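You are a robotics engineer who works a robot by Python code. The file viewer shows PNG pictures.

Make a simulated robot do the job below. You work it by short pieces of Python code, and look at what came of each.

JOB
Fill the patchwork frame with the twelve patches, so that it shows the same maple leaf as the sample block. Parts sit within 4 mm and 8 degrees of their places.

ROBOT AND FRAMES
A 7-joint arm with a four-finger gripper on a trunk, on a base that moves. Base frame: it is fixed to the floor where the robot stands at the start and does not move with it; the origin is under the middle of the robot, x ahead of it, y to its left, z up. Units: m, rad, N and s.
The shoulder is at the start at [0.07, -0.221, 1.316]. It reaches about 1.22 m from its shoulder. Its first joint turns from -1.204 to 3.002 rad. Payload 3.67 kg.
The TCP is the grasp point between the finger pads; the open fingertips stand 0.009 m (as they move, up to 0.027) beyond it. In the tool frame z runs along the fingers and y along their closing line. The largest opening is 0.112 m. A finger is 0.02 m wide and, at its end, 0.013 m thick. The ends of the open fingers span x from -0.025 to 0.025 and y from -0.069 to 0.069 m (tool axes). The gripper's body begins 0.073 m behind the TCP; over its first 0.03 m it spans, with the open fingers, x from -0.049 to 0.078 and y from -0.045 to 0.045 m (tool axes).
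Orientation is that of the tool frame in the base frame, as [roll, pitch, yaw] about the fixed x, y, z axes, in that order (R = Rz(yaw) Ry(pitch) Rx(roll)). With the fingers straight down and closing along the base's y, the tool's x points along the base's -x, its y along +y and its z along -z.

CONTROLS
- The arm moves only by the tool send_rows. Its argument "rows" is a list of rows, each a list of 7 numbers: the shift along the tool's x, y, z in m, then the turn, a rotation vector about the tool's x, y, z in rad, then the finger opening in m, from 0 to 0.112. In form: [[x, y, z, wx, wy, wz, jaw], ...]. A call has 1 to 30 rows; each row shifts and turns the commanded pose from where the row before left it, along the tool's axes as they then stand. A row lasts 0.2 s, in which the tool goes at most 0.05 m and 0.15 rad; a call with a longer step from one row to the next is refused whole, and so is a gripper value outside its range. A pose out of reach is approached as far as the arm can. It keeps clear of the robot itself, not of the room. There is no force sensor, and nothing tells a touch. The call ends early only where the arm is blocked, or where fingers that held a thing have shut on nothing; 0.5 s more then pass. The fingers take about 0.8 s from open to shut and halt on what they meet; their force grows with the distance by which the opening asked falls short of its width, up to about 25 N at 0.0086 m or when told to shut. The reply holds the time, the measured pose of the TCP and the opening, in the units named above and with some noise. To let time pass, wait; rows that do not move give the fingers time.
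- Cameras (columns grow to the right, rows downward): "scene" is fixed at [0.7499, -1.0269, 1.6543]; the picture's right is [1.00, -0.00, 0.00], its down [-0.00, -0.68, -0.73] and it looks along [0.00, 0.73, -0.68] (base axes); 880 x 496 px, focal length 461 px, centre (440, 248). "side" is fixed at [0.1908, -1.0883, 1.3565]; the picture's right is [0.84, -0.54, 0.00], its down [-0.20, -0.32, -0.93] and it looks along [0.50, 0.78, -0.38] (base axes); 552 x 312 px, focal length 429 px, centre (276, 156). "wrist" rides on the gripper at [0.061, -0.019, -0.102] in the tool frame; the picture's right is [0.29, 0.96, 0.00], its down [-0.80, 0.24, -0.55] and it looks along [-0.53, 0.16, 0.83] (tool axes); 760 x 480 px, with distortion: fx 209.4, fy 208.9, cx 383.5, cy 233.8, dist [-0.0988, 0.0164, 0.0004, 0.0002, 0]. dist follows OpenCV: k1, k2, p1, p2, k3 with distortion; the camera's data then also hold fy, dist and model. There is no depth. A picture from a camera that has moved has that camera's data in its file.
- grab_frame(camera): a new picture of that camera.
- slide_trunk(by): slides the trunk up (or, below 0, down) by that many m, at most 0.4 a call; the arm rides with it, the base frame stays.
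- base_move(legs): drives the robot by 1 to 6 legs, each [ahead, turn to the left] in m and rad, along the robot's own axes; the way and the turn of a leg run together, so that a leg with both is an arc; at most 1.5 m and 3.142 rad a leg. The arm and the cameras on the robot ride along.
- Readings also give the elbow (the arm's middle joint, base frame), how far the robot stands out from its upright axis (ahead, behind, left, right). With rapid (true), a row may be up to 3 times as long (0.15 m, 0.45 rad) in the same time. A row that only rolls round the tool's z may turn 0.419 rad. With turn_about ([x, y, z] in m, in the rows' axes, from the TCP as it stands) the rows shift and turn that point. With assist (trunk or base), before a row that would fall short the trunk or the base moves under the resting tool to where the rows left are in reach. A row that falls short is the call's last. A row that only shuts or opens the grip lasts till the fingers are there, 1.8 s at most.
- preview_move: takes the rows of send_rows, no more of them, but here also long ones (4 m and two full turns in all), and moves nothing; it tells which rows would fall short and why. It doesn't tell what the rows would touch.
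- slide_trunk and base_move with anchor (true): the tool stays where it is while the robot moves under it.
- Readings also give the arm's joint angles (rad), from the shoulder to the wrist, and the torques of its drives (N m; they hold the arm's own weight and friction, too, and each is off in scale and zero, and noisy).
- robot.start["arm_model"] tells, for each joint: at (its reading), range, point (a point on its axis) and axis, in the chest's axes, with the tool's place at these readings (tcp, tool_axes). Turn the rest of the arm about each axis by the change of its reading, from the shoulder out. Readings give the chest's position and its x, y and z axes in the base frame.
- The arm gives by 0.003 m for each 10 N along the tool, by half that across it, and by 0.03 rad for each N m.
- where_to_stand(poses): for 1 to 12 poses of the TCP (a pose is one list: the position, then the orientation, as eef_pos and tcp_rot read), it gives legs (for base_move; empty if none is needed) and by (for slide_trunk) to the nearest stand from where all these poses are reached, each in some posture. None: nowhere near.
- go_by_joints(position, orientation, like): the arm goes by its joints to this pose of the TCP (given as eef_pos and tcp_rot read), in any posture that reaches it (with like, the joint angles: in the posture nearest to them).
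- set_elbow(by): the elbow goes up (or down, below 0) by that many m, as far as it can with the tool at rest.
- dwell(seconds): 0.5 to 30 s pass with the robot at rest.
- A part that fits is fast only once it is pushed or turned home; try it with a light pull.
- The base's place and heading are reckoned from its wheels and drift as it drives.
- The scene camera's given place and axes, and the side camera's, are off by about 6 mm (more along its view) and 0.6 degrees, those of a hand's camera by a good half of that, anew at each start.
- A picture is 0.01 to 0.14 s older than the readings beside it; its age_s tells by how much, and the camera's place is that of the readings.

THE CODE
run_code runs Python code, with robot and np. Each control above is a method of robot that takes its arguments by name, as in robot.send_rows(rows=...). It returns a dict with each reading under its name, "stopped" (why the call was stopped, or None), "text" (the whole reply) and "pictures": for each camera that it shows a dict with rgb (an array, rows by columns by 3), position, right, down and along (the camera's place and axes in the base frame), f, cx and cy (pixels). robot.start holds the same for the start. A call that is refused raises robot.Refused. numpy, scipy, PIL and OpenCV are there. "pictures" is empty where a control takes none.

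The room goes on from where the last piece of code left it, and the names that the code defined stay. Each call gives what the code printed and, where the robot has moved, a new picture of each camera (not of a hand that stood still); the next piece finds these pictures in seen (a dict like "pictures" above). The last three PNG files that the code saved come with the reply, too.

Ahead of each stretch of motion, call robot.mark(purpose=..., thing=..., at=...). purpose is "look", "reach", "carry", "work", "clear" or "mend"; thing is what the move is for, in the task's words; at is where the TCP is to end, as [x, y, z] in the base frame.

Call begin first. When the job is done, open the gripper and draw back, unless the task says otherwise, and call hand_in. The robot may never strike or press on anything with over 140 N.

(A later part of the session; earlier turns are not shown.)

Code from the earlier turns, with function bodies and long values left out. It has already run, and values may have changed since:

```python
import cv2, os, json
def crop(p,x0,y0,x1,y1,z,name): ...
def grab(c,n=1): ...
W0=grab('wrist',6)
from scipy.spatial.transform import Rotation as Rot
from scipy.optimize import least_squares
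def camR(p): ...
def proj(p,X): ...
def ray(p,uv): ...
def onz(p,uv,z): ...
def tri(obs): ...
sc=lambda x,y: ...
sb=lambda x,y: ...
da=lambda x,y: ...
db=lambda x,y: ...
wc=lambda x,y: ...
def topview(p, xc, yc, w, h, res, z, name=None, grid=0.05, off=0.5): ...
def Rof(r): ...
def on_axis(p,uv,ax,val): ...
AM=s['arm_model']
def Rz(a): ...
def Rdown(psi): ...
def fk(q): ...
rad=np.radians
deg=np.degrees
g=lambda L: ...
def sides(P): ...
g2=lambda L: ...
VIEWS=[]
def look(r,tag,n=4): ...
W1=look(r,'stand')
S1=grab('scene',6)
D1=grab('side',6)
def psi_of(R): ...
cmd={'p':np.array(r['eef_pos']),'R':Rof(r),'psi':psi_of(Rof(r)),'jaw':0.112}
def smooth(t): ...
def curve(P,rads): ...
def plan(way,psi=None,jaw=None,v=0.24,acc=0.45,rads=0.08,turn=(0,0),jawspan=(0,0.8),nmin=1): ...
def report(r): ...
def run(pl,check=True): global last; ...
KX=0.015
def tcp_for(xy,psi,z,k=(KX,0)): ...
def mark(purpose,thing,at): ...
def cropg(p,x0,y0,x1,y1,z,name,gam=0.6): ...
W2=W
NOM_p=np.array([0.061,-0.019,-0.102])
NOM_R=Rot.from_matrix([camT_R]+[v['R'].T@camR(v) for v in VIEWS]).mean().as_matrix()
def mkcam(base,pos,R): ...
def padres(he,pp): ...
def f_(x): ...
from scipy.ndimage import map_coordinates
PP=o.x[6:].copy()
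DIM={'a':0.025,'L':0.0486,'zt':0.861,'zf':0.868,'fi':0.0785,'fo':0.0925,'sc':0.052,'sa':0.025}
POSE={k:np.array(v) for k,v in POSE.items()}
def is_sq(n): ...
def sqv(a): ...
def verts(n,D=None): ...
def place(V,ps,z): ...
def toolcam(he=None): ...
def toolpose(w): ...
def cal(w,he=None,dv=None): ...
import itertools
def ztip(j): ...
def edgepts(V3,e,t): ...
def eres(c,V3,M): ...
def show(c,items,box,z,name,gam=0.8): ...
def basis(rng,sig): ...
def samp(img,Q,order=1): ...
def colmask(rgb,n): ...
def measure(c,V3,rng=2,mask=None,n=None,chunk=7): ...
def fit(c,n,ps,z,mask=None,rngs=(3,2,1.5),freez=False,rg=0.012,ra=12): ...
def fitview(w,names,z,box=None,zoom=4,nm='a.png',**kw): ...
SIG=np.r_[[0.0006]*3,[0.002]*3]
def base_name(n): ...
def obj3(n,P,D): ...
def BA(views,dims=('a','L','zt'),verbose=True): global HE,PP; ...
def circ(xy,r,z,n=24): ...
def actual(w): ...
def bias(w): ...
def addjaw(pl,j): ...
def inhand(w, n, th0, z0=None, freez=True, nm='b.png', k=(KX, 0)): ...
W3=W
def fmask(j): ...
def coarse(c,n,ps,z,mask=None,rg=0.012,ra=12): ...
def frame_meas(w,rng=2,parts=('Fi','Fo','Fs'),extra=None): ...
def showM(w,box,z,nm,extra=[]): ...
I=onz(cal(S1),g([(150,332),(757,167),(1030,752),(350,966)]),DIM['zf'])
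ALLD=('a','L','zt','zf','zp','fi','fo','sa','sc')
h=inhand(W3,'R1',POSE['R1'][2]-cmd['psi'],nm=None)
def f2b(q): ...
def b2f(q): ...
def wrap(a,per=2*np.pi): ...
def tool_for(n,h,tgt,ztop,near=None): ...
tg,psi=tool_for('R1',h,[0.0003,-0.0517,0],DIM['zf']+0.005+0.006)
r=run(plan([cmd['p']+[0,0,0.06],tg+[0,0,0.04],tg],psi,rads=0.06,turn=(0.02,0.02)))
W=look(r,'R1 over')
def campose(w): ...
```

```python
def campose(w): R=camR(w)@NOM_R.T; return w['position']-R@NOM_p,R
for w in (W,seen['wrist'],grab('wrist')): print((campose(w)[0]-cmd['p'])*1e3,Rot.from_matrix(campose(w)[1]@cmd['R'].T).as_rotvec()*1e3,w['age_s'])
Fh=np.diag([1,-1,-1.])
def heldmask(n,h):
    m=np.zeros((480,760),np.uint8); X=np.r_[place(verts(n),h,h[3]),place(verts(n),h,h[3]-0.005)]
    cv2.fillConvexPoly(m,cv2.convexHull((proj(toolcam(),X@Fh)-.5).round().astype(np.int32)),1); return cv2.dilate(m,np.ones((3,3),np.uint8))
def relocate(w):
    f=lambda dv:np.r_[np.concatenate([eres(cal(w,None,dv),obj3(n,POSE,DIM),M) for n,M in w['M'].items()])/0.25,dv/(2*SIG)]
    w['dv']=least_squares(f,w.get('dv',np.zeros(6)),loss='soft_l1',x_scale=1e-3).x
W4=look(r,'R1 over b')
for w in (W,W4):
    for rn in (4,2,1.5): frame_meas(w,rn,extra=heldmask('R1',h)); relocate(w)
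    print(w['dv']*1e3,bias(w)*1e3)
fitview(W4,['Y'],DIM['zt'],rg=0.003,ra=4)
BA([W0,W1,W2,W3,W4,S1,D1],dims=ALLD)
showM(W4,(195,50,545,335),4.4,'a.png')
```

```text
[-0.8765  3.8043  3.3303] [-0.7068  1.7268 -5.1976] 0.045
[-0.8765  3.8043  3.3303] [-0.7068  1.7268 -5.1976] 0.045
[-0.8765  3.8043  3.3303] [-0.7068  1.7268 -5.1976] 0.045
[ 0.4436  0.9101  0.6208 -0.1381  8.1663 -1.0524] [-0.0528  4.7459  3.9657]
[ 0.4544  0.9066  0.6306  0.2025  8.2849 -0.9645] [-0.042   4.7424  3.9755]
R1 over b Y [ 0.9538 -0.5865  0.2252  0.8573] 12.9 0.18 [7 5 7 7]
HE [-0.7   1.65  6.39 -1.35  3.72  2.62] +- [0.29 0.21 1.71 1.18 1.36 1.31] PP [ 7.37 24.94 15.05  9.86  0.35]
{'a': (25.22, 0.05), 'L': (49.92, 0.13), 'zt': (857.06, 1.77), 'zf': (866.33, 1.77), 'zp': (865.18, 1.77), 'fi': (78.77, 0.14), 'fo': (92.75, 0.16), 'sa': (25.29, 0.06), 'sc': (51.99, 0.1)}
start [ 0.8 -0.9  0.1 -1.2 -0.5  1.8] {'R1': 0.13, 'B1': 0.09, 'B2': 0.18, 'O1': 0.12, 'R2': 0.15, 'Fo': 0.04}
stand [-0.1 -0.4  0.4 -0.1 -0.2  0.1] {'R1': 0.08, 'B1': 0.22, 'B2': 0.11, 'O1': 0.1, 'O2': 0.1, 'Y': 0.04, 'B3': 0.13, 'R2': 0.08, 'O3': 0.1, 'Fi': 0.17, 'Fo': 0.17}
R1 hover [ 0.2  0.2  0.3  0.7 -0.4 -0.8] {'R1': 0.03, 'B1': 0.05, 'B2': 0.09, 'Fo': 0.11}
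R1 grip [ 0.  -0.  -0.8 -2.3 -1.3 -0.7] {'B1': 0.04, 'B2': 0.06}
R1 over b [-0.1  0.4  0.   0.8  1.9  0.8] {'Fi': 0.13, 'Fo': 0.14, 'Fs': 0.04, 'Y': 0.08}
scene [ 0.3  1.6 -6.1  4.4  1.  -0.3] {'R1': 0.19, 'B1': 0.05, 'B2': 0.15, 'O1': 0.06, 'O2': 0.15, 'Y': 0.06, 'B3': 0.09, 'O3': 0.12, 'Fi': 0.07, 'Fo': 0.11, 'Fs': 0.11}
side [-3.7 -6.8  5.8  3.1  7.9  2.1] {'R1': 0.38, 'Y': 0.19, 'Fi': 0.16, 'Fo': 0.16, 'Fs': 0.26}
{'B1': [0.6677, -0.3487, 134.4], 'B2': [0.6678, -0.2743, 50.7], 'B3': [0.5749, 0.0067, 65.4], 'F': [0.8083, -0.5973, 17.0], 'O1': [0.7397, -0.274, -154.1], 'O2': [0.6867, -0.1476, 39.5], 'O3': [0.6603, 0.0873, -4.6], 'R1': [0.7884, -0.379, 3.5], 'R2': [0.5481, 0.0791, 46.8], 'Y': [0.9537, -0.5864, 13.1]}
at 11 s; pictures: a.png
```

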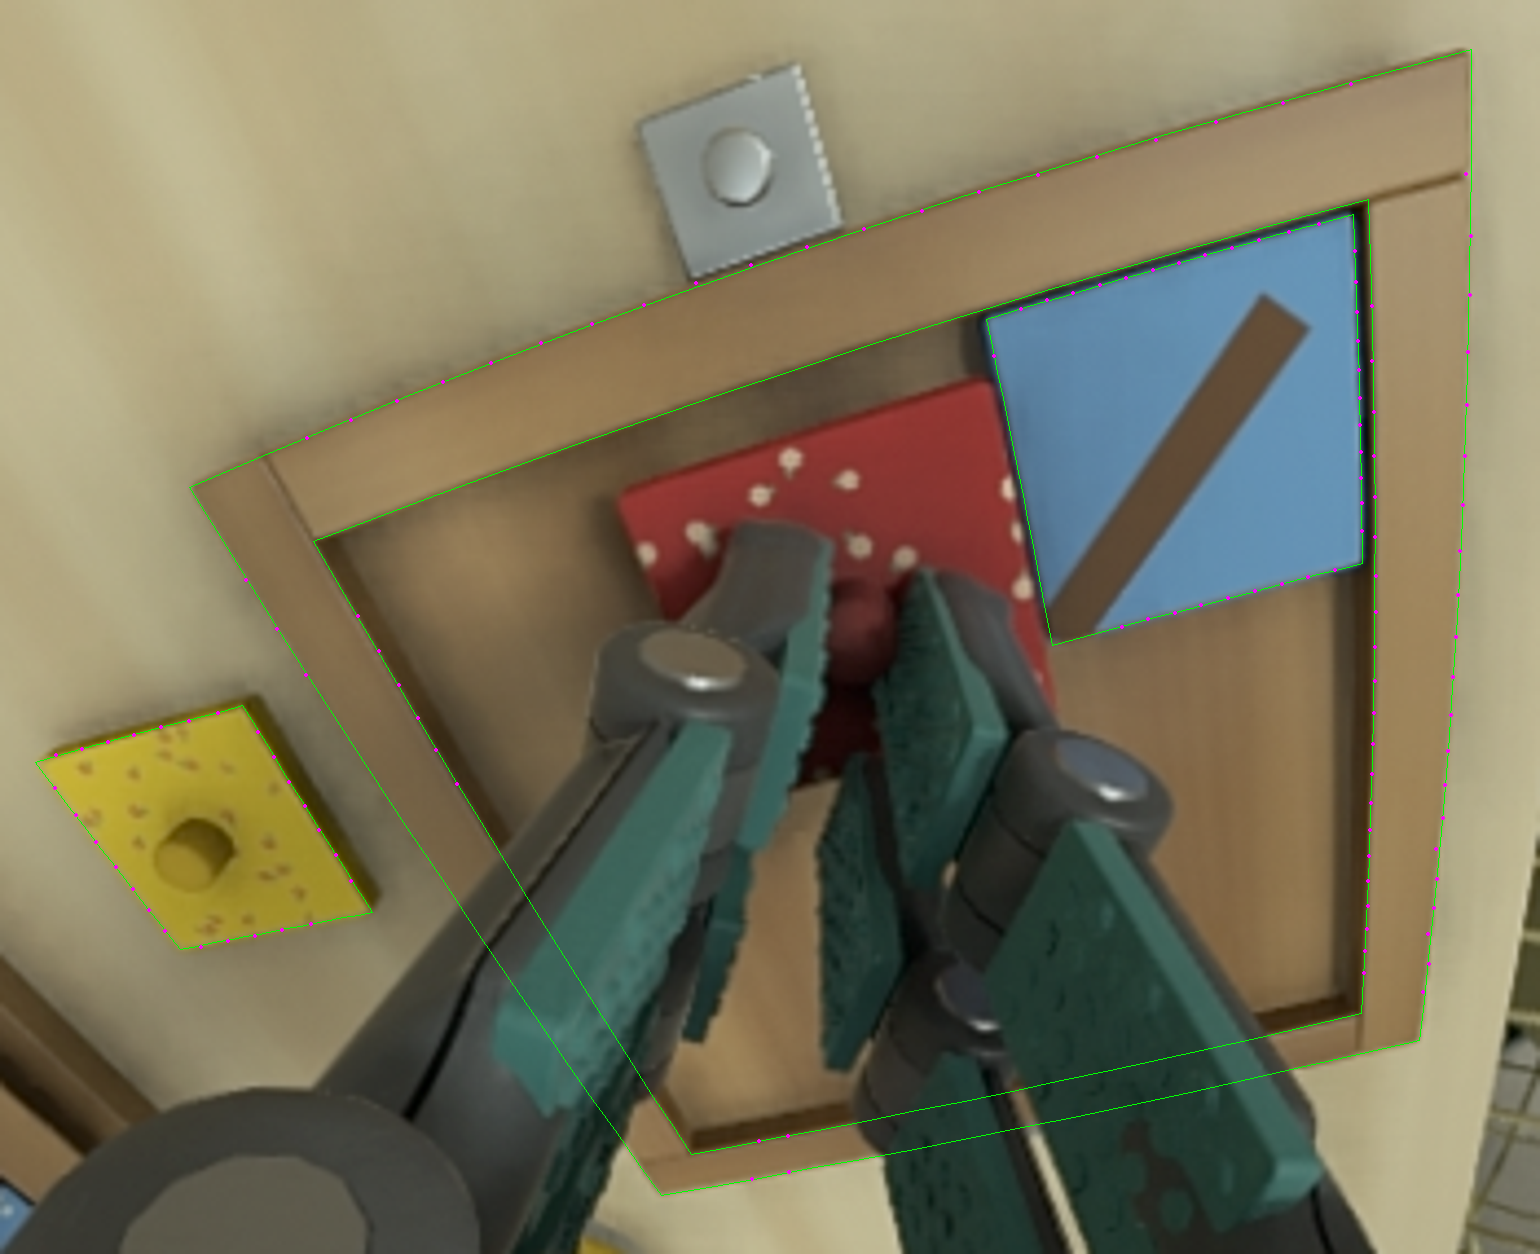

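```python
def held_pose(w,h):
    p,R=actual(w); X=p+R@Fh@np.array([h[0],h[1],h[3]]); d=R@Fh@np.array([np.cos(h[2]),np.sin(h[2]),0])
    q=b2f([X[0],X[1],np.arctan2(d[1],d[0])]); return q,X[2]
PLACED={}
def see_frame(r,tag,n=None,h=None,rngs=(4,2,1.5)):
    w=look(r,tag); ex=heldmask(n,h) if n else None
    for rn in rngs: frame_meas(w,rn,extra=ex); relocate(w)
    print(' dv',(w['dv']*1e3).round(1),'bias',(bias(w)*1e3).round(2),{k:len(M) for k,M in w['M'].items()},'chest z',r['chest axes'][2])
    if n:
        q,z=held_pose(w,h); print(' held at',(q[:2]*1e3).round(2),'angle',deg(wrap(q[2])).round(2),'top over final %.2f mm'%((z-DIM['zp'])*1e3))
    return w
h=inhand(W3,'R1',h[2],nm=None)
print(held_pose(W4,h))
r=run(plan([cmd['p']+[0,0,-0.005]],nmin=3)); W5=see_frame(r,'R1 low','R1',h)
```

```text
in hand R1 [ 14.84   0.36 -26.72] 123.43 (expected 123.40) 0.06 [ 4  0  6 12]
(array([ 0.0017, -0.0473, -0.0042]), np.float64(0.8811728170590177))
t 12.5 stopped None pos [0.8274, -0.6296, 0.9034] psi -106.4 err mm [-1.   2.4  3.9] mrad [ 1. -1. -5.] jaw 0.0124
  q [2.183, 0.698, -0.86, 1.607, -2.391, 0.586, 0.606] tq [27.18, -23.48, -9.35, -6.44, 0.0, 0.2, 0.15] elbow [0.7102, -0.3538, 1.5153] chest [0.1264, 0.016, 1.3161]
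 dv [ 0.3  0.3 -0.6 -0.3  2.8  0.1] bias [-0.66  2.74  2.78] {'Fi': 29, 'Fo': 44, 'Fs': 32} chest z [0.0035, -0.0075, 1.0]
 held at [  1.21 -48.7 ] angle -0.26 top over final 10.42 mm
at 12 s; pictures: scene, wrist, side
```

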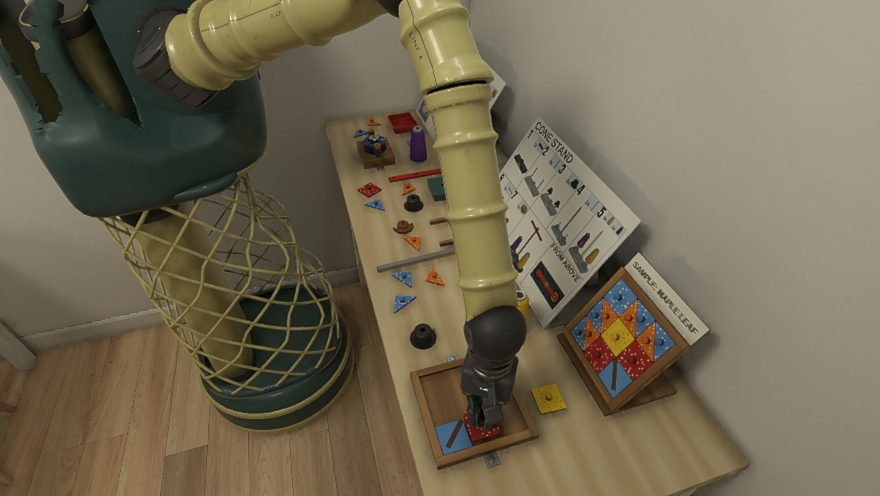

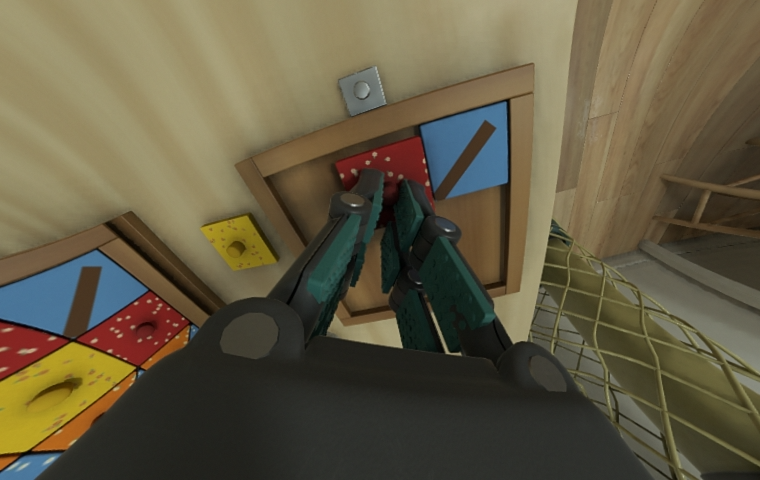

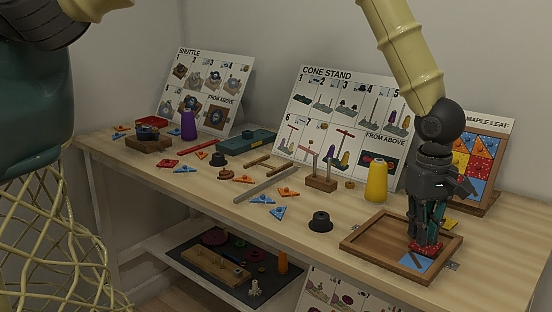

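```python
def fvec(du,dv,dz): return Rz(POSE['F'][2])@np.array([du,dv,dz])*1e-3
r=run(plan([cmd['p']+fvec(-0.4,-1.5,-9)],cmd['psi']+rad(0.15),nmin=3)); W6=see_frame(r,'R1 in','R1',h)
```

```text
t 13.4 stopped None pos [0.8282, -0.6306, 0.892] psi -106.2 err mm [-0.3  2.9  1.5] mrad [ 3.  1. -1.] jaw 0.012
  q [2.15, 0.723, -0.84, 1.573, -2.393, 0.593, 0.6] tq [27.61, -22.74, -9.34, -6.46, 0.21, 0.0, -0.03] elbow [0.7145, -0.362, 1.4977] chest [0.1222, 0.0227, 1.3158]
 dv [ 0.3 -0.   0.  -2.7  2.7  3. ] bias [-1.1   2.64  1.46] {'Fi': 26, 'Fo': 44, 'Fs': 40} chest z [0.0008, -0.0016, 1.0]
 held at [  0.42 -50.27] angle 0.28 top over final 0.14 mm
at 13 s; pictures: scene, wrist, side
```

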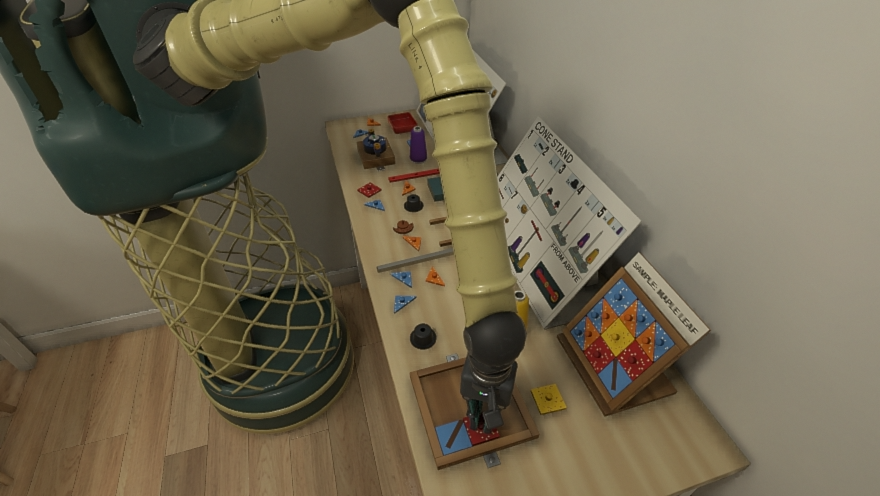

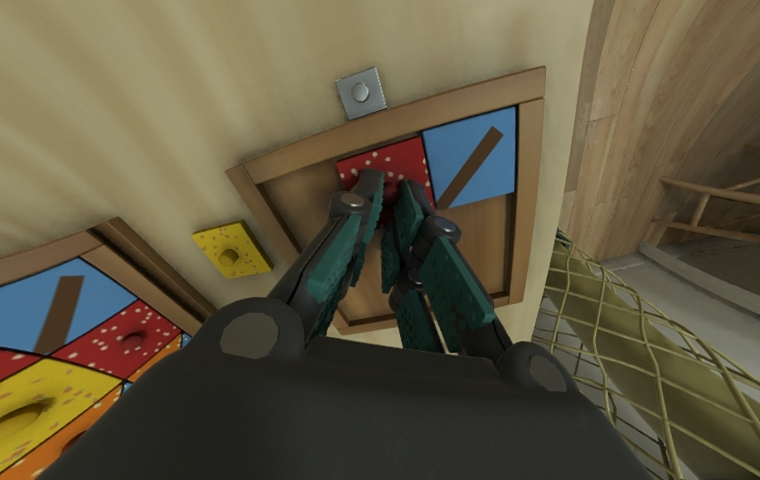

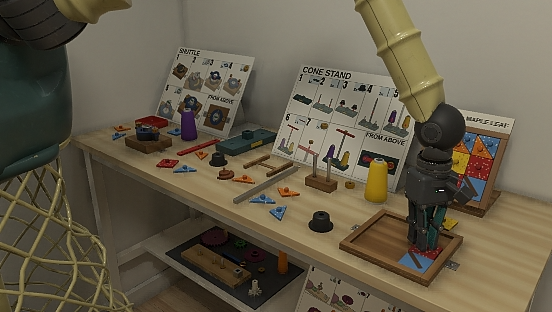

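```python
r=run(plan([cmd['p']+fvec(-0.7,-2.0,0)],cmd['psi']-rad(0.15),nmin=2)); W7=see_frame(r,'R1 slid','R1',h)
h2=inhand(W7,'R1',h[2],nm=None)
cropg(W7,300,80,540,250,6,'a.png',0.8)
```

```text
t 14.9 stopped None pos [0.8285, -0.6342, 0.892] psi -106.4 err mm [0.1 1.5 1.5] mrad [1. 1. 2.] jaw 0.012
  q [2.147, 0.726, -0.841, 1.566, -2.391, 0.599, 0.599] tq [27.93, -21.14, -7.73, -5.72, 0.29, 0.38, 0.04] elbow [0.7119, -0.3621, 1.4983] chest [0.122, 0.023, 1.3157]
 dv [ 1.   1.2 -0.1 -8.   7.9  4.9] bias [0.18 2.01 1.34] {'Fi': 26, 'Fo': 43, 'Fs': 33} chest z [0.0007, -0.0013, 1.0]
 held at [  0.61 -53.41] angle 0.44 top over final 0.13 mm
in hand R1 [ 14.35  -0.13 -26.61] 123.12 (expected 123.43) 0.1 [ 2  0  7 12]
at 15 s; pictures: scene, wrist, side, a.png
```

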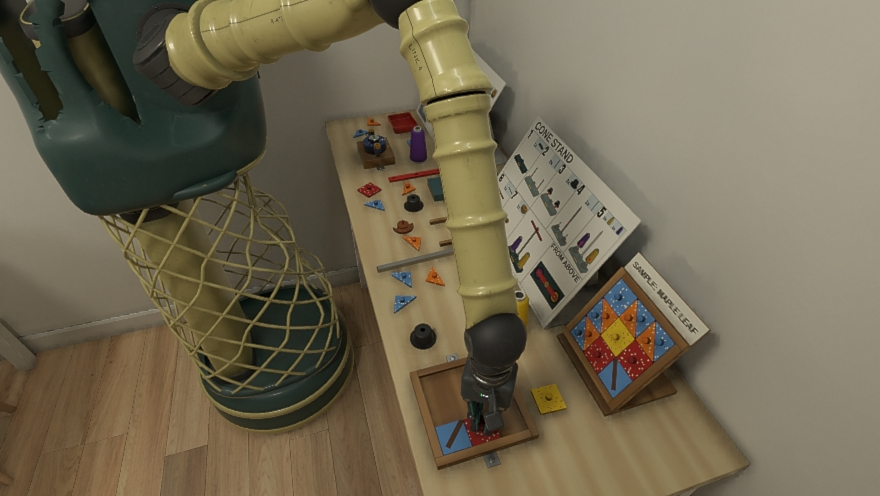

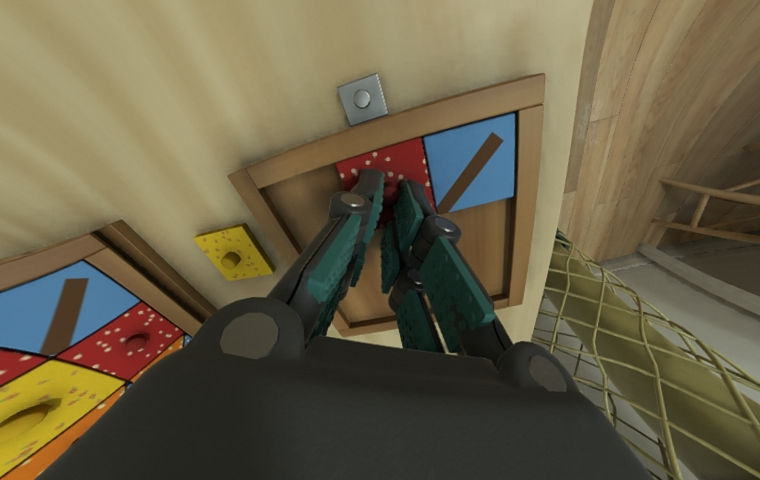

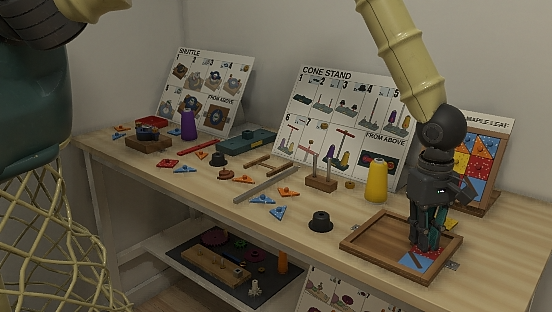

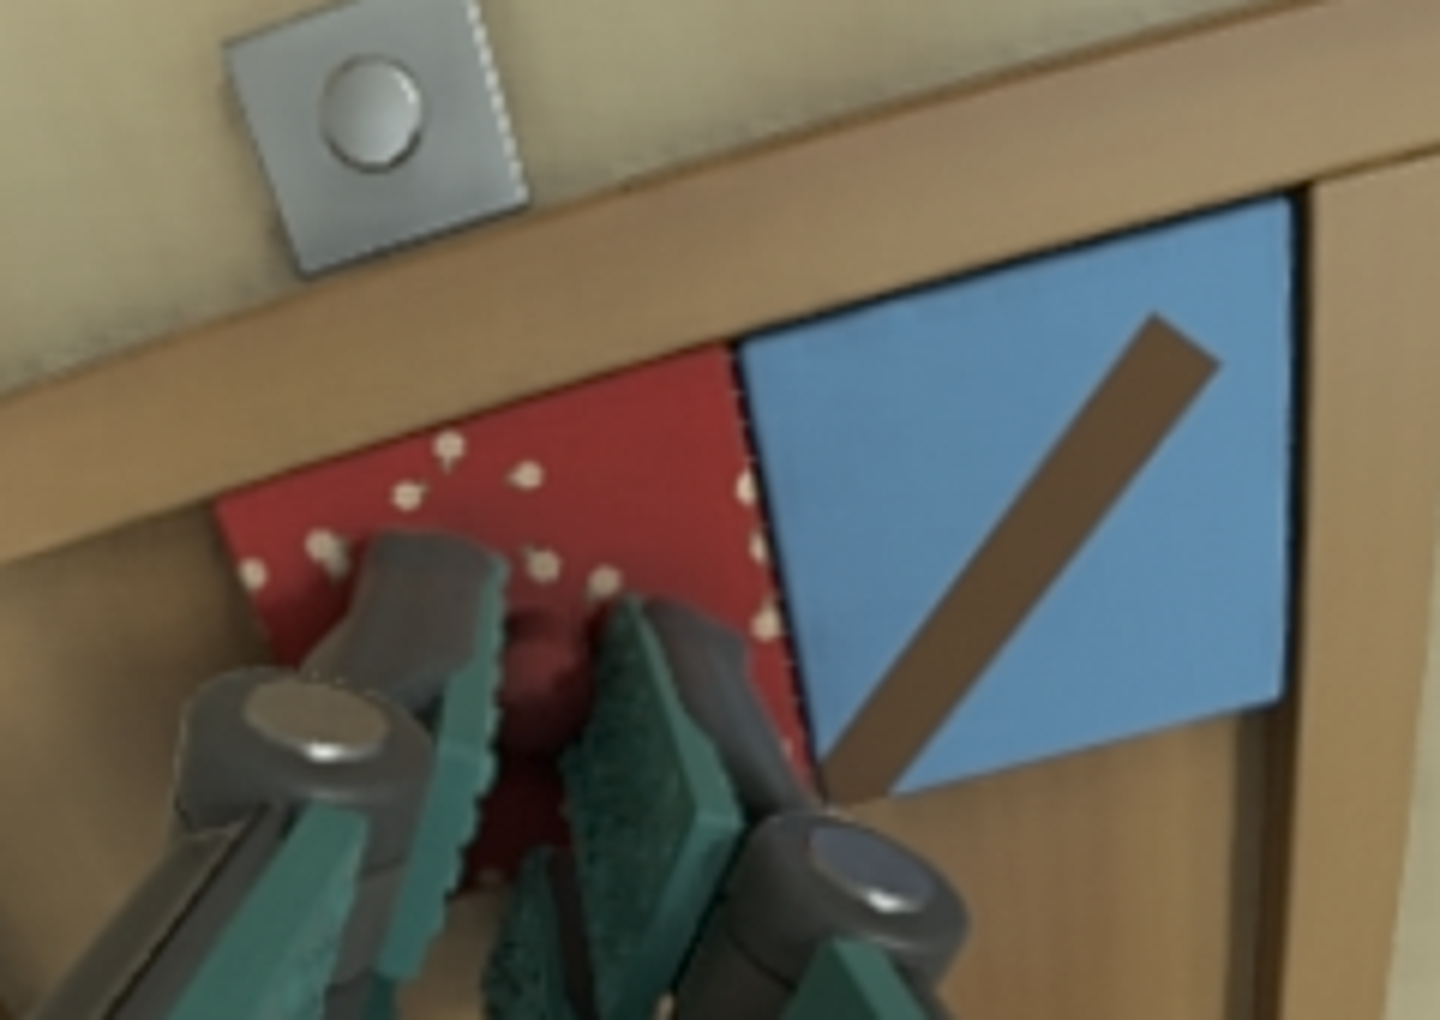

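```python
PLACED['R1']=held_pose(W7,h2)[0]
NAMES={'R':'red square patch','B':'blue triangle patch','O':'orange triangle patch','Y':'yellow square patch'}
def nm_(n): return 'blue square patch' if n=='BS' else NAMES[n[0]]
def zgrip(): return DIM['zt']+PP[1]+0.0025
def release(n,j=0.020):
    mark('clear',nm_(n),cmd['p']+[0,0,0.03]); return run(addjaw(([],[]),j))
def reach(n,psi,zt=0.97,hover=0.03,k=(KX,0),via=[],j=0.024):
    tg=tcp_for(POSE[n],psi,zgrip(),k); mark('reach',nm_(n),tg)
    pl=plan([np.r_[cmd['p'][:2],zt]]+via+[np.r_[tg[:2],zt],tg+[0,0,hover]],psi,j,turn=(0.025,0.02),jawspan=(0.3,0.8)); print(len(pl[0]),'rows')
    r=run(pl); print(' chest z',r['chest axes'][2],r.get("joints allow a turn about the tool's z of")); return look(r,n+' hover')
r=release('R1'); W8=see_frame(r,'R1 released')
POSE['R1@']=f2b(PLACED['R1']); f=fit(cal(W8),'R1',POSE['R1@'],DIM['zp'],fmask(W8['jaw']),rg=0); print(b2f(f[0])[:2]*1e3,deg(b2f(f[0])[2]),f[2:]); POSE['R1@']=f[0][:3]
W=reach('R2',rad(-60))
res=fitview(W,['R2','B3','O3'],DIM['zt'],(200,40,560,300),4,'a.png',rg=0.006,ra=6)
```

```text
t 15.5 stopped None pos [0.8286, -0.6342, 0.8919] psi -106.4 err mm [0.2 1.5 1.4] mrad [1. 1. 2.] jaw 0.0201
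  q [2.143, 0.728, -0.84, 1.56, -2.391, 0.6, 0.599] tq [27.79, -21.79, -8.64, -6.31, 0.33, -0.27, 0.03] elbow [0.7122, -0.3624, 1.4934] chest [0.1222, 0.025, 1.3149]
 dv [ 0.5  1.  -0.1 -2.9  2.2  2.4] bias [-0.21  1.73  1.28] {'Fi': 25, 'Fo': 43, 'Fs': 41} chest z [0.0002, -0.0003, 1.0]
[  0.2153 -52.6289] -0.033450795515923545 (np.float64(0.11103947440488784), array([ 1,  0,  5, 12]))
21 rows
Traceback (most recent call last):
  File "code27", line 14, in <module>
    W=reach('R2',rad(-60))
  File "code27", line 11, in reach
    r=run(pl); print(' chest z',r['chest axes'][2],r.get("joints allow a turn about the tool's z of")); return look(r,n+' hover')
  File "code10", line 52, in run
    if 'every row is in reach' not in t: raise RuntimeError(t)
                                         ^^^^^^^^^^^^^^^^^^^^^
RuntimeError: would fall short: row 14, 15, 16, 17 (row 14: joint 4 at its end (1 is at the shoulder); short by 0.013 m and 0.017 rad; another posture of the arm reaches the last pose; with assist the robot looks for a place from which the rows are in reach)
at 16 s; pictures: scene, wrist, side
```

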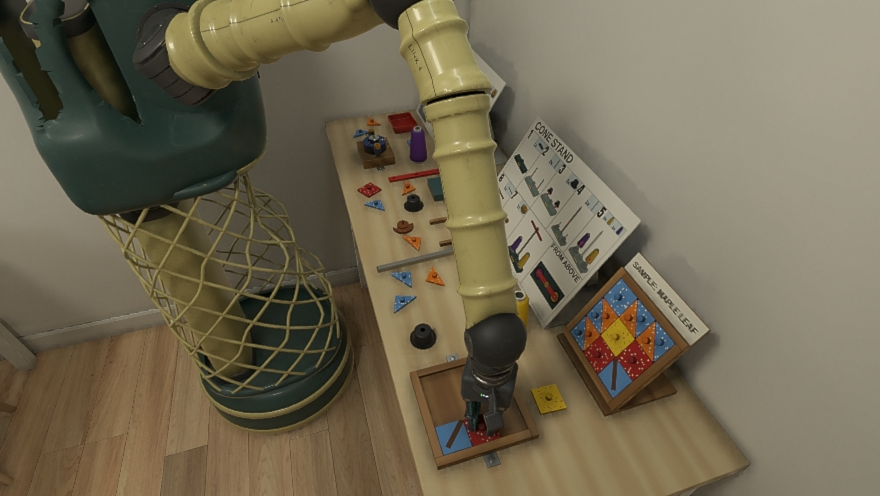

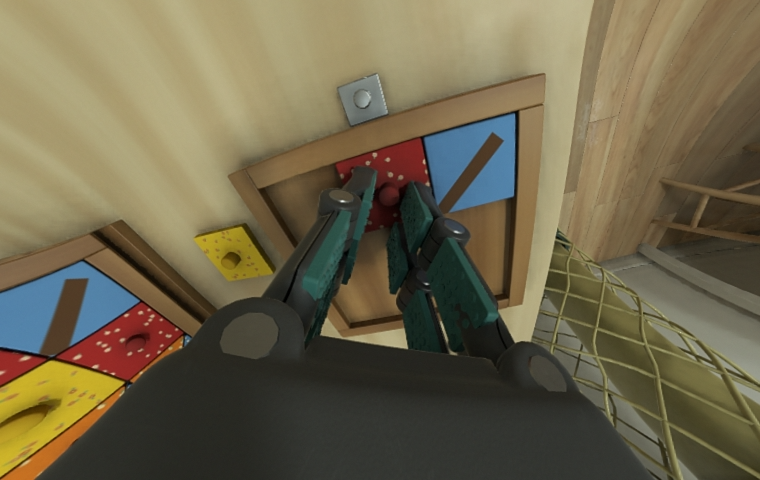

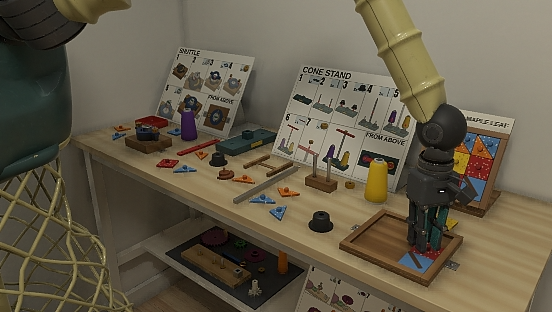

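```python
for q4 in (2.3,2.4,2.45,2.51):
    q=np.array(AM['at']); q[3]=q4; P=fk(q)[2]; print(q4,np.linalg.norm(P[5]-P[1]))
SH=np.array([0.272,-0.153,1.315])
def zgrip(): return DIM['zt']+PP[1]+0.003
def dsh(p): return np.linalg.norm(np.array(p)+[0,0,0.2215]-SH,axis=-1)
for n,ps in [('R2',-60),('R2',-100),('B3',65),('B3',-115)]:
    tg=tcp_for(POSE[n],rad(ps),zgrip())
    pl=plan([np.r_[cmd['p'][:2],0.96],[0.69,-0.06,0.95],np.r_[tg[:2],0.935],tg+[0,0,0.02]],rad(ps),0.024,turn=(0.025,0.02),rads=0.15)
    print(n,ps,dsh(tg),dsh([s_['p'] for s_ in pl[1]]).min(),robot.preview_move(rows=pl[0])['text'])
```

```text
2.3 0.47660546267888904
2.4 0.43209991893234934
2.45 0.4094528753140877
2.51 0.3819594502924998
R2 -60 0.4191574909846801 0.40008260908446946 every row is in reach
R2 -100 0.42673158402694034 0.4075527231245583 every row is in reach
Traceback (most recent call last):
  File "code28", line 10, in <module>
    print(n,ps,dsh(tg),dsh([s_['p'] for s_ in pl[1]]).min(),robot.preview_move(rows=pl[0])['text'])
                                                            ~~~~~~~~~~~~~~~~~~^^^^^^^^^^^^
Refused: the rows must be a list of 1 to 30 entries
at 16 s; pictures: scene, wrist, side
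```

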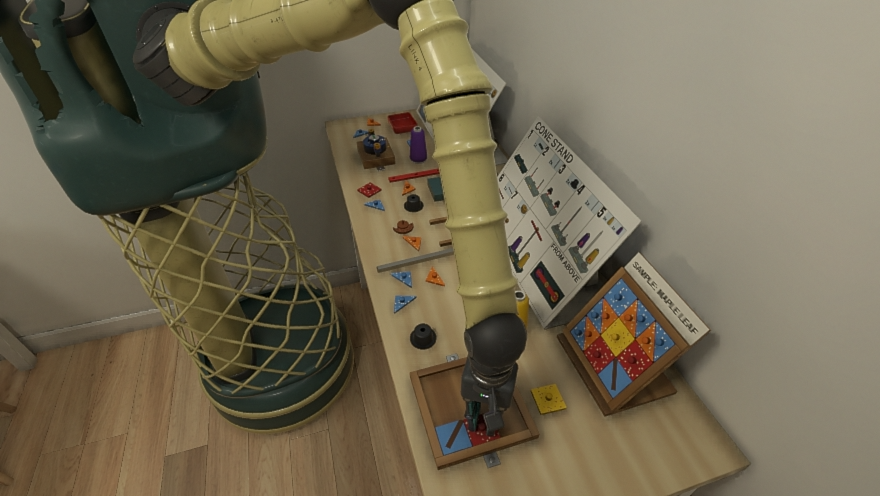

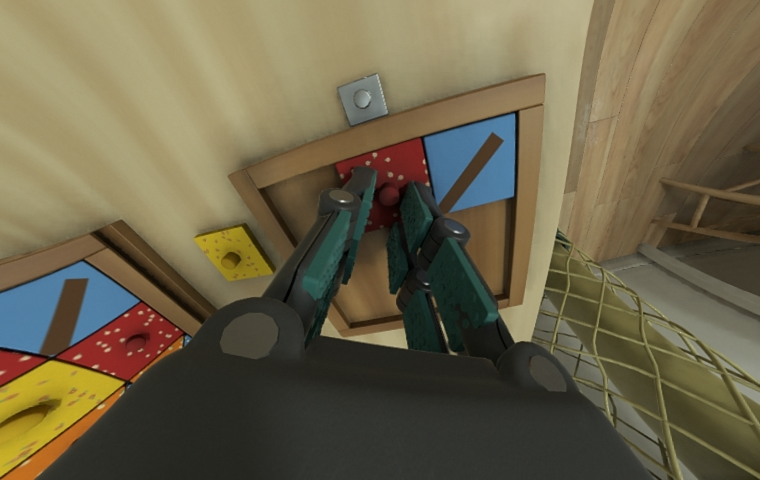

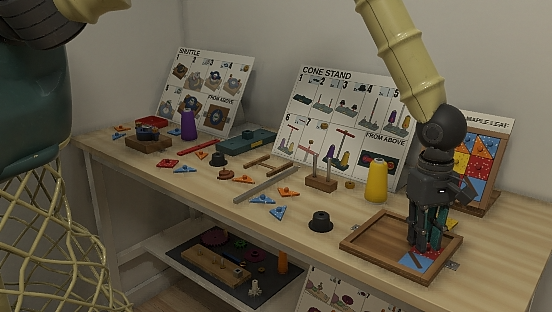

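```python
mark('clear','red square patch',cmd['p']+[0,0,0.05])
r=robot.slide_trunk(by=0.05); cmd['p']=cmd['p']+[0,0,0.05]; report(r); print(r['text'])
W9=see_frame(r,'R1 lifted')
f=fit(cal(W9),'R1',POSE['R1@'],DIM['zp'],fmask(W9['jaw']),rg=0); print(b2f(f[0])[:2]*1e3,deg(b2f(f[0])[2]),f[2:])
for w in VIEWS: print(w['tag'],fk(w['q'])[0],w['p'])
```

```text
t 16.8 stopped None pos [0.8287, -0.634, 0.9399] psi -106.4 err mm [ 0.3  1.7 -0.6] mrad [3. 1. 2.] jaw 0.0201
  q [2.169, 0.723, -0.843, 1.585, -2.41, 0.578, 0.609] tq [28.29, -22.72, -9.08, -6.18, 0.03, -0.13, 0.03] elbow [0.7078, -0.3589, 1.5562] chest [0.1265, 0.0146, 1.365]
time_s: 16.8
eef_pos: [0.8287, -0.634, 0.9399]
tcp_rot: [3.14, 0.003, -1.855]
grip_width: 0.0201
joint angles: [2.169, 0.723, -0.843, 1.585, -2.41, 0.578, 0.609]
joint torques: [28.29, -22.72, -9.08, -6.18, 0.03, -0.13, 0.03]
elbow: [0.7078, -0.3589, 1.5562]
trunk travel left (down, up): [-0.813, 0.027]
robot x, y, heading: [0.1226, 0.0226, 0.403]
stands out: [0.481, 0.28, 0.3, 0.966]
chest position: [0.1265, 0.0146, 1.365]
chest axes: [[0.9208, 0.3901, -0.0005], [-0.39, 0.9208, 0.0084], [0.0037, -0.0076, 1.0]]
 dv [ 1.1 -0.3 -0.2  0.5  1.2  3. ] bias [ 0.96  0.44 -0.32] {'Fi': 28, 'Fo': 47, 'Fs': 34} chest z [0.0037, -0.0076, 1.0]
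[  0.2251 -52.5558] 0.1830760806252276 (np.float64(0.09366088448312924), array([2, 3, 8, 9]))
stand [ 0.4624 -0.4724 -0.1813] [ 0.7325 -0.2305  1.1332]
R1 hover [ 0.4686 -0.625  -0.3798] [ 0.797  -0.3685  0.9336]
R1 grip [ 0.4691 -0.6228 -0.43  ] [ 0.7972 -0.3671  0.8851]
R1 over [ 0.3956 -0.8677 -0.4   ] [ 0.8282 -0.6281  0.9079]
R1 over b [ 0.3956 -0.8677 -0.4   ] [ 0.8282 -0.6281  0.9079]
R1 low [ 0.3962 -0.8698 -0.4049] [ 0.8274 -0.6296  0.9034]
R1 in [ 0.394  -0.8772 -0.421 ] [ 0.8282 -0.6306  0.892 ]
R1 slid [ 0.3938 -0.8797 -0.4212] [ 0.8285 -0.6342  0.892 ]
R1 released [ 0.394  -0.882  -0.4221] [ 0.8286 -0.6342  0.8919]
R1 lifted [ 0.393  -0.8759 -0.417 ] [ 0.8287 -0.634   0.9399]
at 17 s; pictures: scene, wrist, side
```

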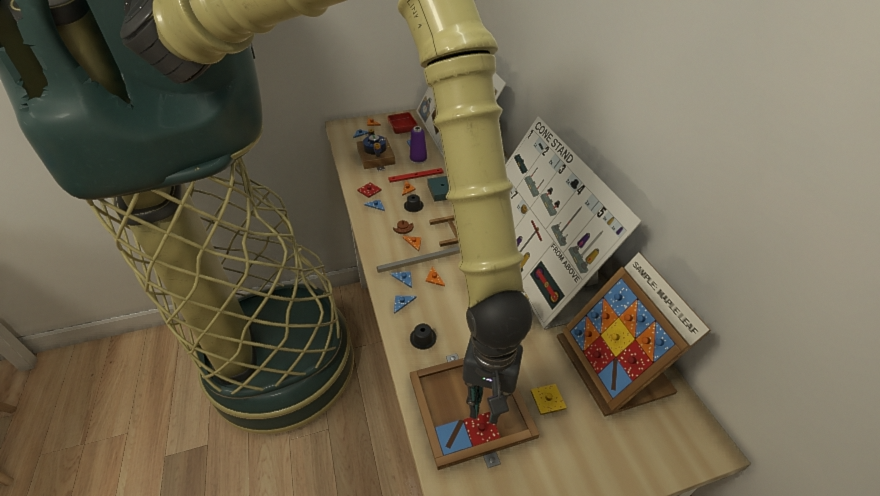

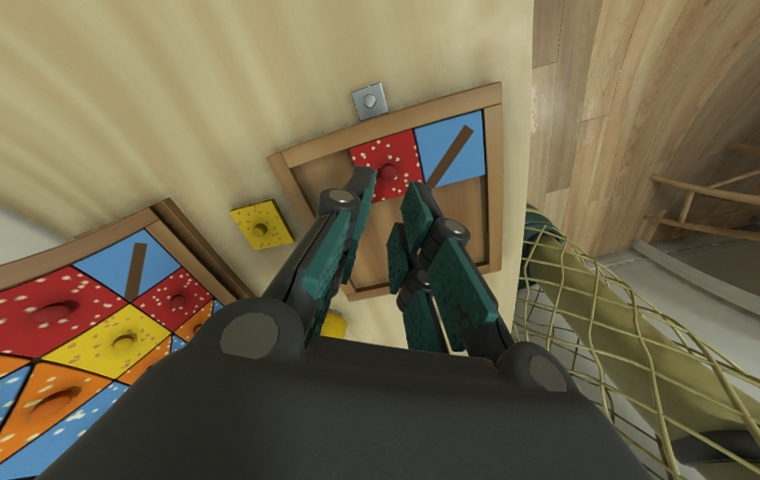

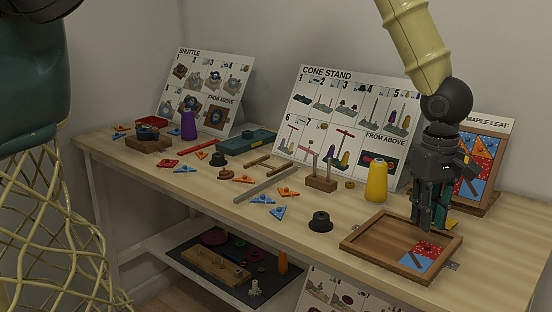

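```python
POSE['R1@']=f[0][:3]; W9['M']['R1@']=f[1]; fitview(W9,['Y'],DIM['zt'],rg=0.003,ra=4)
SH[2]=1.365
def reach(n,psi,zt=0.96,hover=0.025,k=(KX,0),via=[],j=0.024,rads=0.1,zend=None):
    tg=tcp_for(POSE[n],psi,zgrip(),k); mark('reach',nm_(n),tg)
    up=[np.r_[cmd['p'][:2],zt]] if cmd['p'][2]<0.92 else []
    pl=plan(up+via+[np.r_[tg[:2],zend or zt],tg+[0,0,hover]],psi,j,turn=(0.025 if up else 0,0.015),jawspan=(0.3,0.8),rads=rads); print(len(pl[0]),'rows',dsh([s_['p'] for s_ in pl[1]]).min())
    r=run(pl); print(' chest z',r['chest axes'][2],r.get("joints allow a turn about the tool's z of")); return look(r,n+' hover')
W=reach('R2',rad(-60),via=[[0.665,-0.1,0.96]],zend=0.95)
res=fitview(W,['R2','B3','O3'],DIM['zt'],(200,20,560,280),4,'a.png',rg=0.006,ra=6)
```

```text
R1 lifted Y [ 0.9537 -0.5861  0.2305  0.8571] 13.2 0.05 [6 4 5 6]
20 rows 0.40743714271127035
t 21.9 stopped None pos [0.5413, 0.0932, 0.9084] psi -60.0 err mm [ 0.7  1.1 -1.6] mrad [-1.  1.  2.] jaw 0.0243
  q [2.025, 0.115, 0.379, 2.398, -2.251, -0.506, 0.695] tq [36.38, 1.5, 4.2, 6.52, -0.03, 0.01, 0.04] elbow [0.7318, -0.0065, 1.5611] chest [0.1213, 0.0238, 1.3652]
 chest z [0.0004, -0.0002, 1.0] [2.967, -4.363]
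R2 hover R2 [0.5493 0.0781 0.83   0.8571] 47.6 0.09 [ 3  2  6 10]
R2 hover B3 [0.5752 0.0062 1.1574 0.8571] 66.3 0.41 [ 7 17 12]
R2 hover O3 [ 0.6602  0.0852 -0.1053  0.8571] -6.0 0.22 [14 16 12]
at 22 s; pictures: scene, wrist, side, a.png
```

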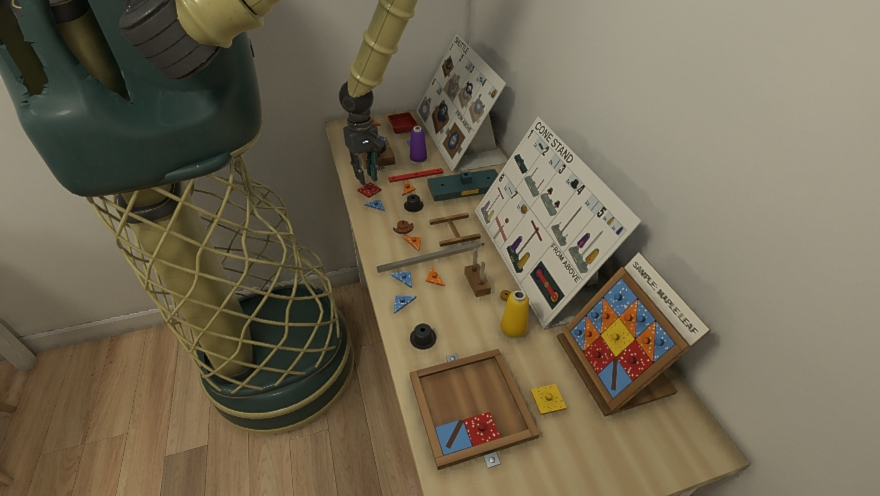

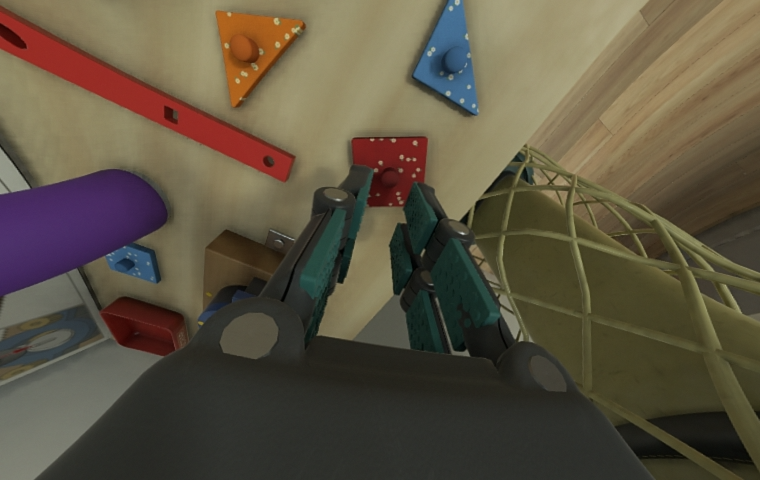

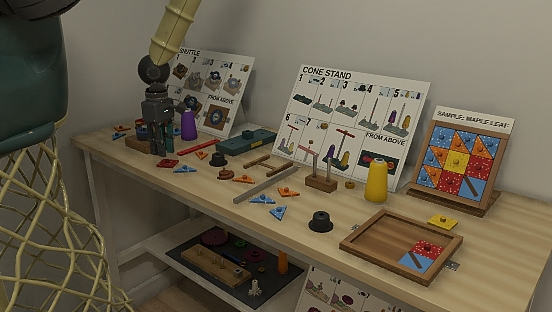

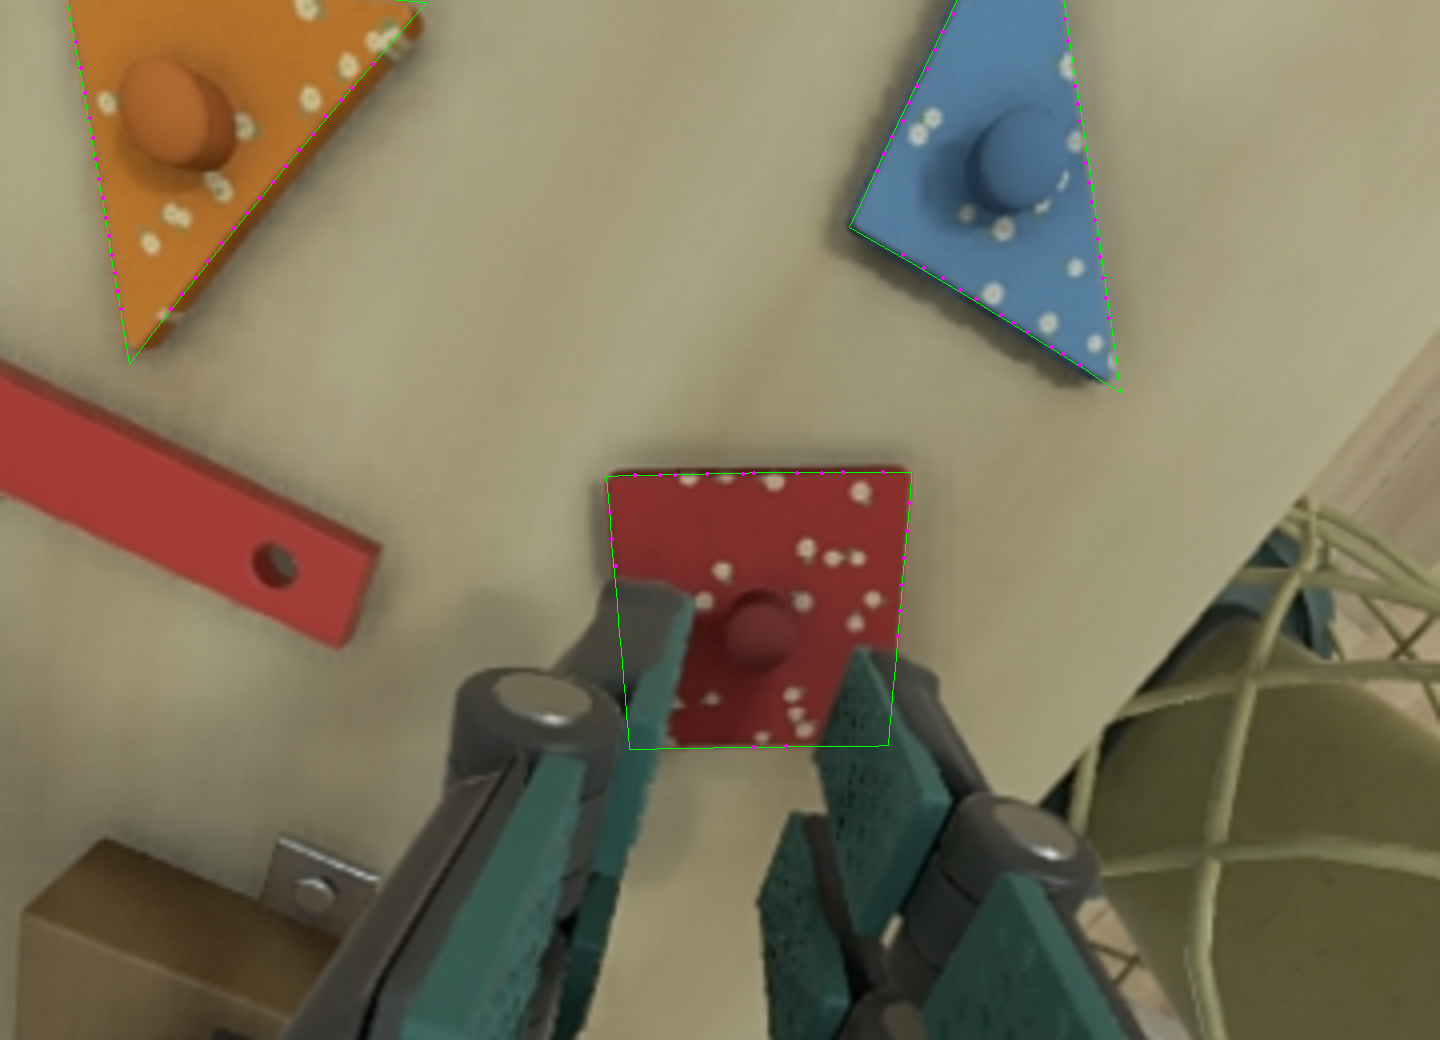

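```python
SIG=np.r_[[0.001]*3,[0.003]*3]
BAV=[W0,W1,W2,W3,W4,W5,W9,W,S1,D1]
fitview(W,['BS'],DIM['zt'],(80,220,200,300),8,'a.png',rg=0.015,ra=44)
bsM=W['M'].pop('BS',None)
BA(BAV,dims=ALLD)
def grasp(n,w,k=(KX,0),bz=None):
    b=bias(w); print('bias',b*1e3)
    if bz is not None: b[2]=bz
    tg=tcp_for(POSE[n],cmd['psi'],zgrip(),k)
    r=run(addjaw(plan([tg-b],v=0.1,acc=0.2),0.007)); w=look(r,n+' grip')
    return w,inhand(w,n,POSE[n][2]-cmd['psi'],z0=-(PP[1]+0.003),k=k)
Wg,h=grasp('R2',W,bz=-0.001)
```

```text
R2 hover BS [0.6772 0.3395 0.3555 0.8571] 20.4 0.08 [2 7 4 4]
HE [-0.8   1.55  6.29 -2.05  4.76  2.45] +- [0.28 0.2  1.71 1.18 1.31 1.19] PP [ 7.34 24.95 15.05  9.86  0.37]
{'a': (25.19, 0.05), 'L': (49.71, 0.1), 'zt': (857.43, 1.77), 'zf': (866.65, 1.77), 'zp': (865.32, 1.77), 'fi': (78.71, 0.13), 'fo': (92.65, 0.15), 'sa': (25.29, 0.05), 'sc': (51.95, 0.09)}
start [ 1.4 -0.6 -0.1 -2.2 -1.   0.5] {'R1': 0.14, 'B1': 0.09, 'B2': 0.15, 'O1': 0.12, 'R2': 0.1, 'Fo': 0.03}
stand [-0.  -0.8  0.1 -0.5 -1.7 -0.6] {'R1': 0.08, 'B1': 0.24, 'B2': 0.11, 'O1': 0.09, 'O2': 0.12, 'Y': 0.03, 'B3': 0.17, 'R2': 0.18, 'O3': 0.21, 'Fi': 0.16, 'Fo': 0.18}
R1 hover [ 0.1  0.1  0.4  0.4 -1.9 -1.7] {'R1': 0.04, 'B1': 0.02, 'B2': 0.11, 'Fo': 0.11}
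R1 grip [-0.2 -0.  -0.9 -2.4 -1.7 -1.7] {'B1': 0.05, 'B2': 0.06}
R1 over b [-0.4  0.5  0.2  1.2  0.7  0.4] {'Fi': 0.13, 'Fo': 0.13, 'Fs': 0.04, 'Y': 0.1}
R1 low [-0.1  0.4 -0.5  0.5  1.4 -0.7] {'Fi': 0.18, 'Fo': 0.1, 'Fs': 0.03}
R1 lifted [ 0.8 -0.2 -0.1  1.   0.7  1.7] {'Fi': 0.07, 'Fo': 0.11, 'Fs': 0.07, 'R1@': 0.08, 'Y': 0.07}
R2 hover [-0.1  0.4  1.1 -5.3 -0.1  1. ] {'R2': 0.07, 'B3': 0.05, 'O3': 0.06}
scene [-0.3  2.5 -6.2  3.9  0.8 -0.9] {'R1': 0.2, 'B1': 0.1, 'B2': 0.19, 'O1': 0.07, 'O2': 0.16, 'Y': 0.08, 'B3': 0.11, 'O3': 0.17, 'Fi': 0.07, 'Fo': 0.12, 'Fs': 0.13}
side [-3.4 -6.3  5.4  3.5  7.9  1.7] {'R1': 0.4, 'Y': 0.21, 'Fi': 0.16, 'Fo': 0.16, 'Fs': 0.34}
{'B1': [0.6679, -0.3489, 134.3], 'B2': [0.6681, -0.2747, 50.6], 'B3': [0.5752, 0.0059, 66.1], 'F': [0.8081, -0.5973, 17.0], 'O1': [0.7398, -0.2744, -154.1], 'O2': [0.6869, -0.1483, 39.5], 'O3': [0.6604, 0.0854, -6.0], 'R1': [0.7883, -0.3792, 3.5], 'R1@': [0.8237, -0.6475, 17.2], 'R2': [0.549, 0.0781, 47.6], 'Y': [0.9533, -0.5865, 13.1]}
bias [ 0.9115  0.9411 -0.1662]
t 23.5 stopped None pos [0.5406, 0.0904, 0.8862] psi -60.0 err mm [ 0.   0.2 -0.2] mrad [-1.  1.  2.] jaw 0.0123
  q [1.965, 0.131, 0.375, 2.372, -2.29, -0.536, 0.702] tq [37.41, 0.12, 4.46, 6.94, 0.15, -0.01, 0.04] elbow [0.7449, -0.01, 1.5349] chest [0.1211, 0.0239, 1.3652]
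in hand R2 [ 14.39  -0.19 -29.26] 107.78 (expected 107.60) 0.11 [ 3  0  5 12]
at 24 s; pictures: scene, wrist, side, a.png, b.png
```

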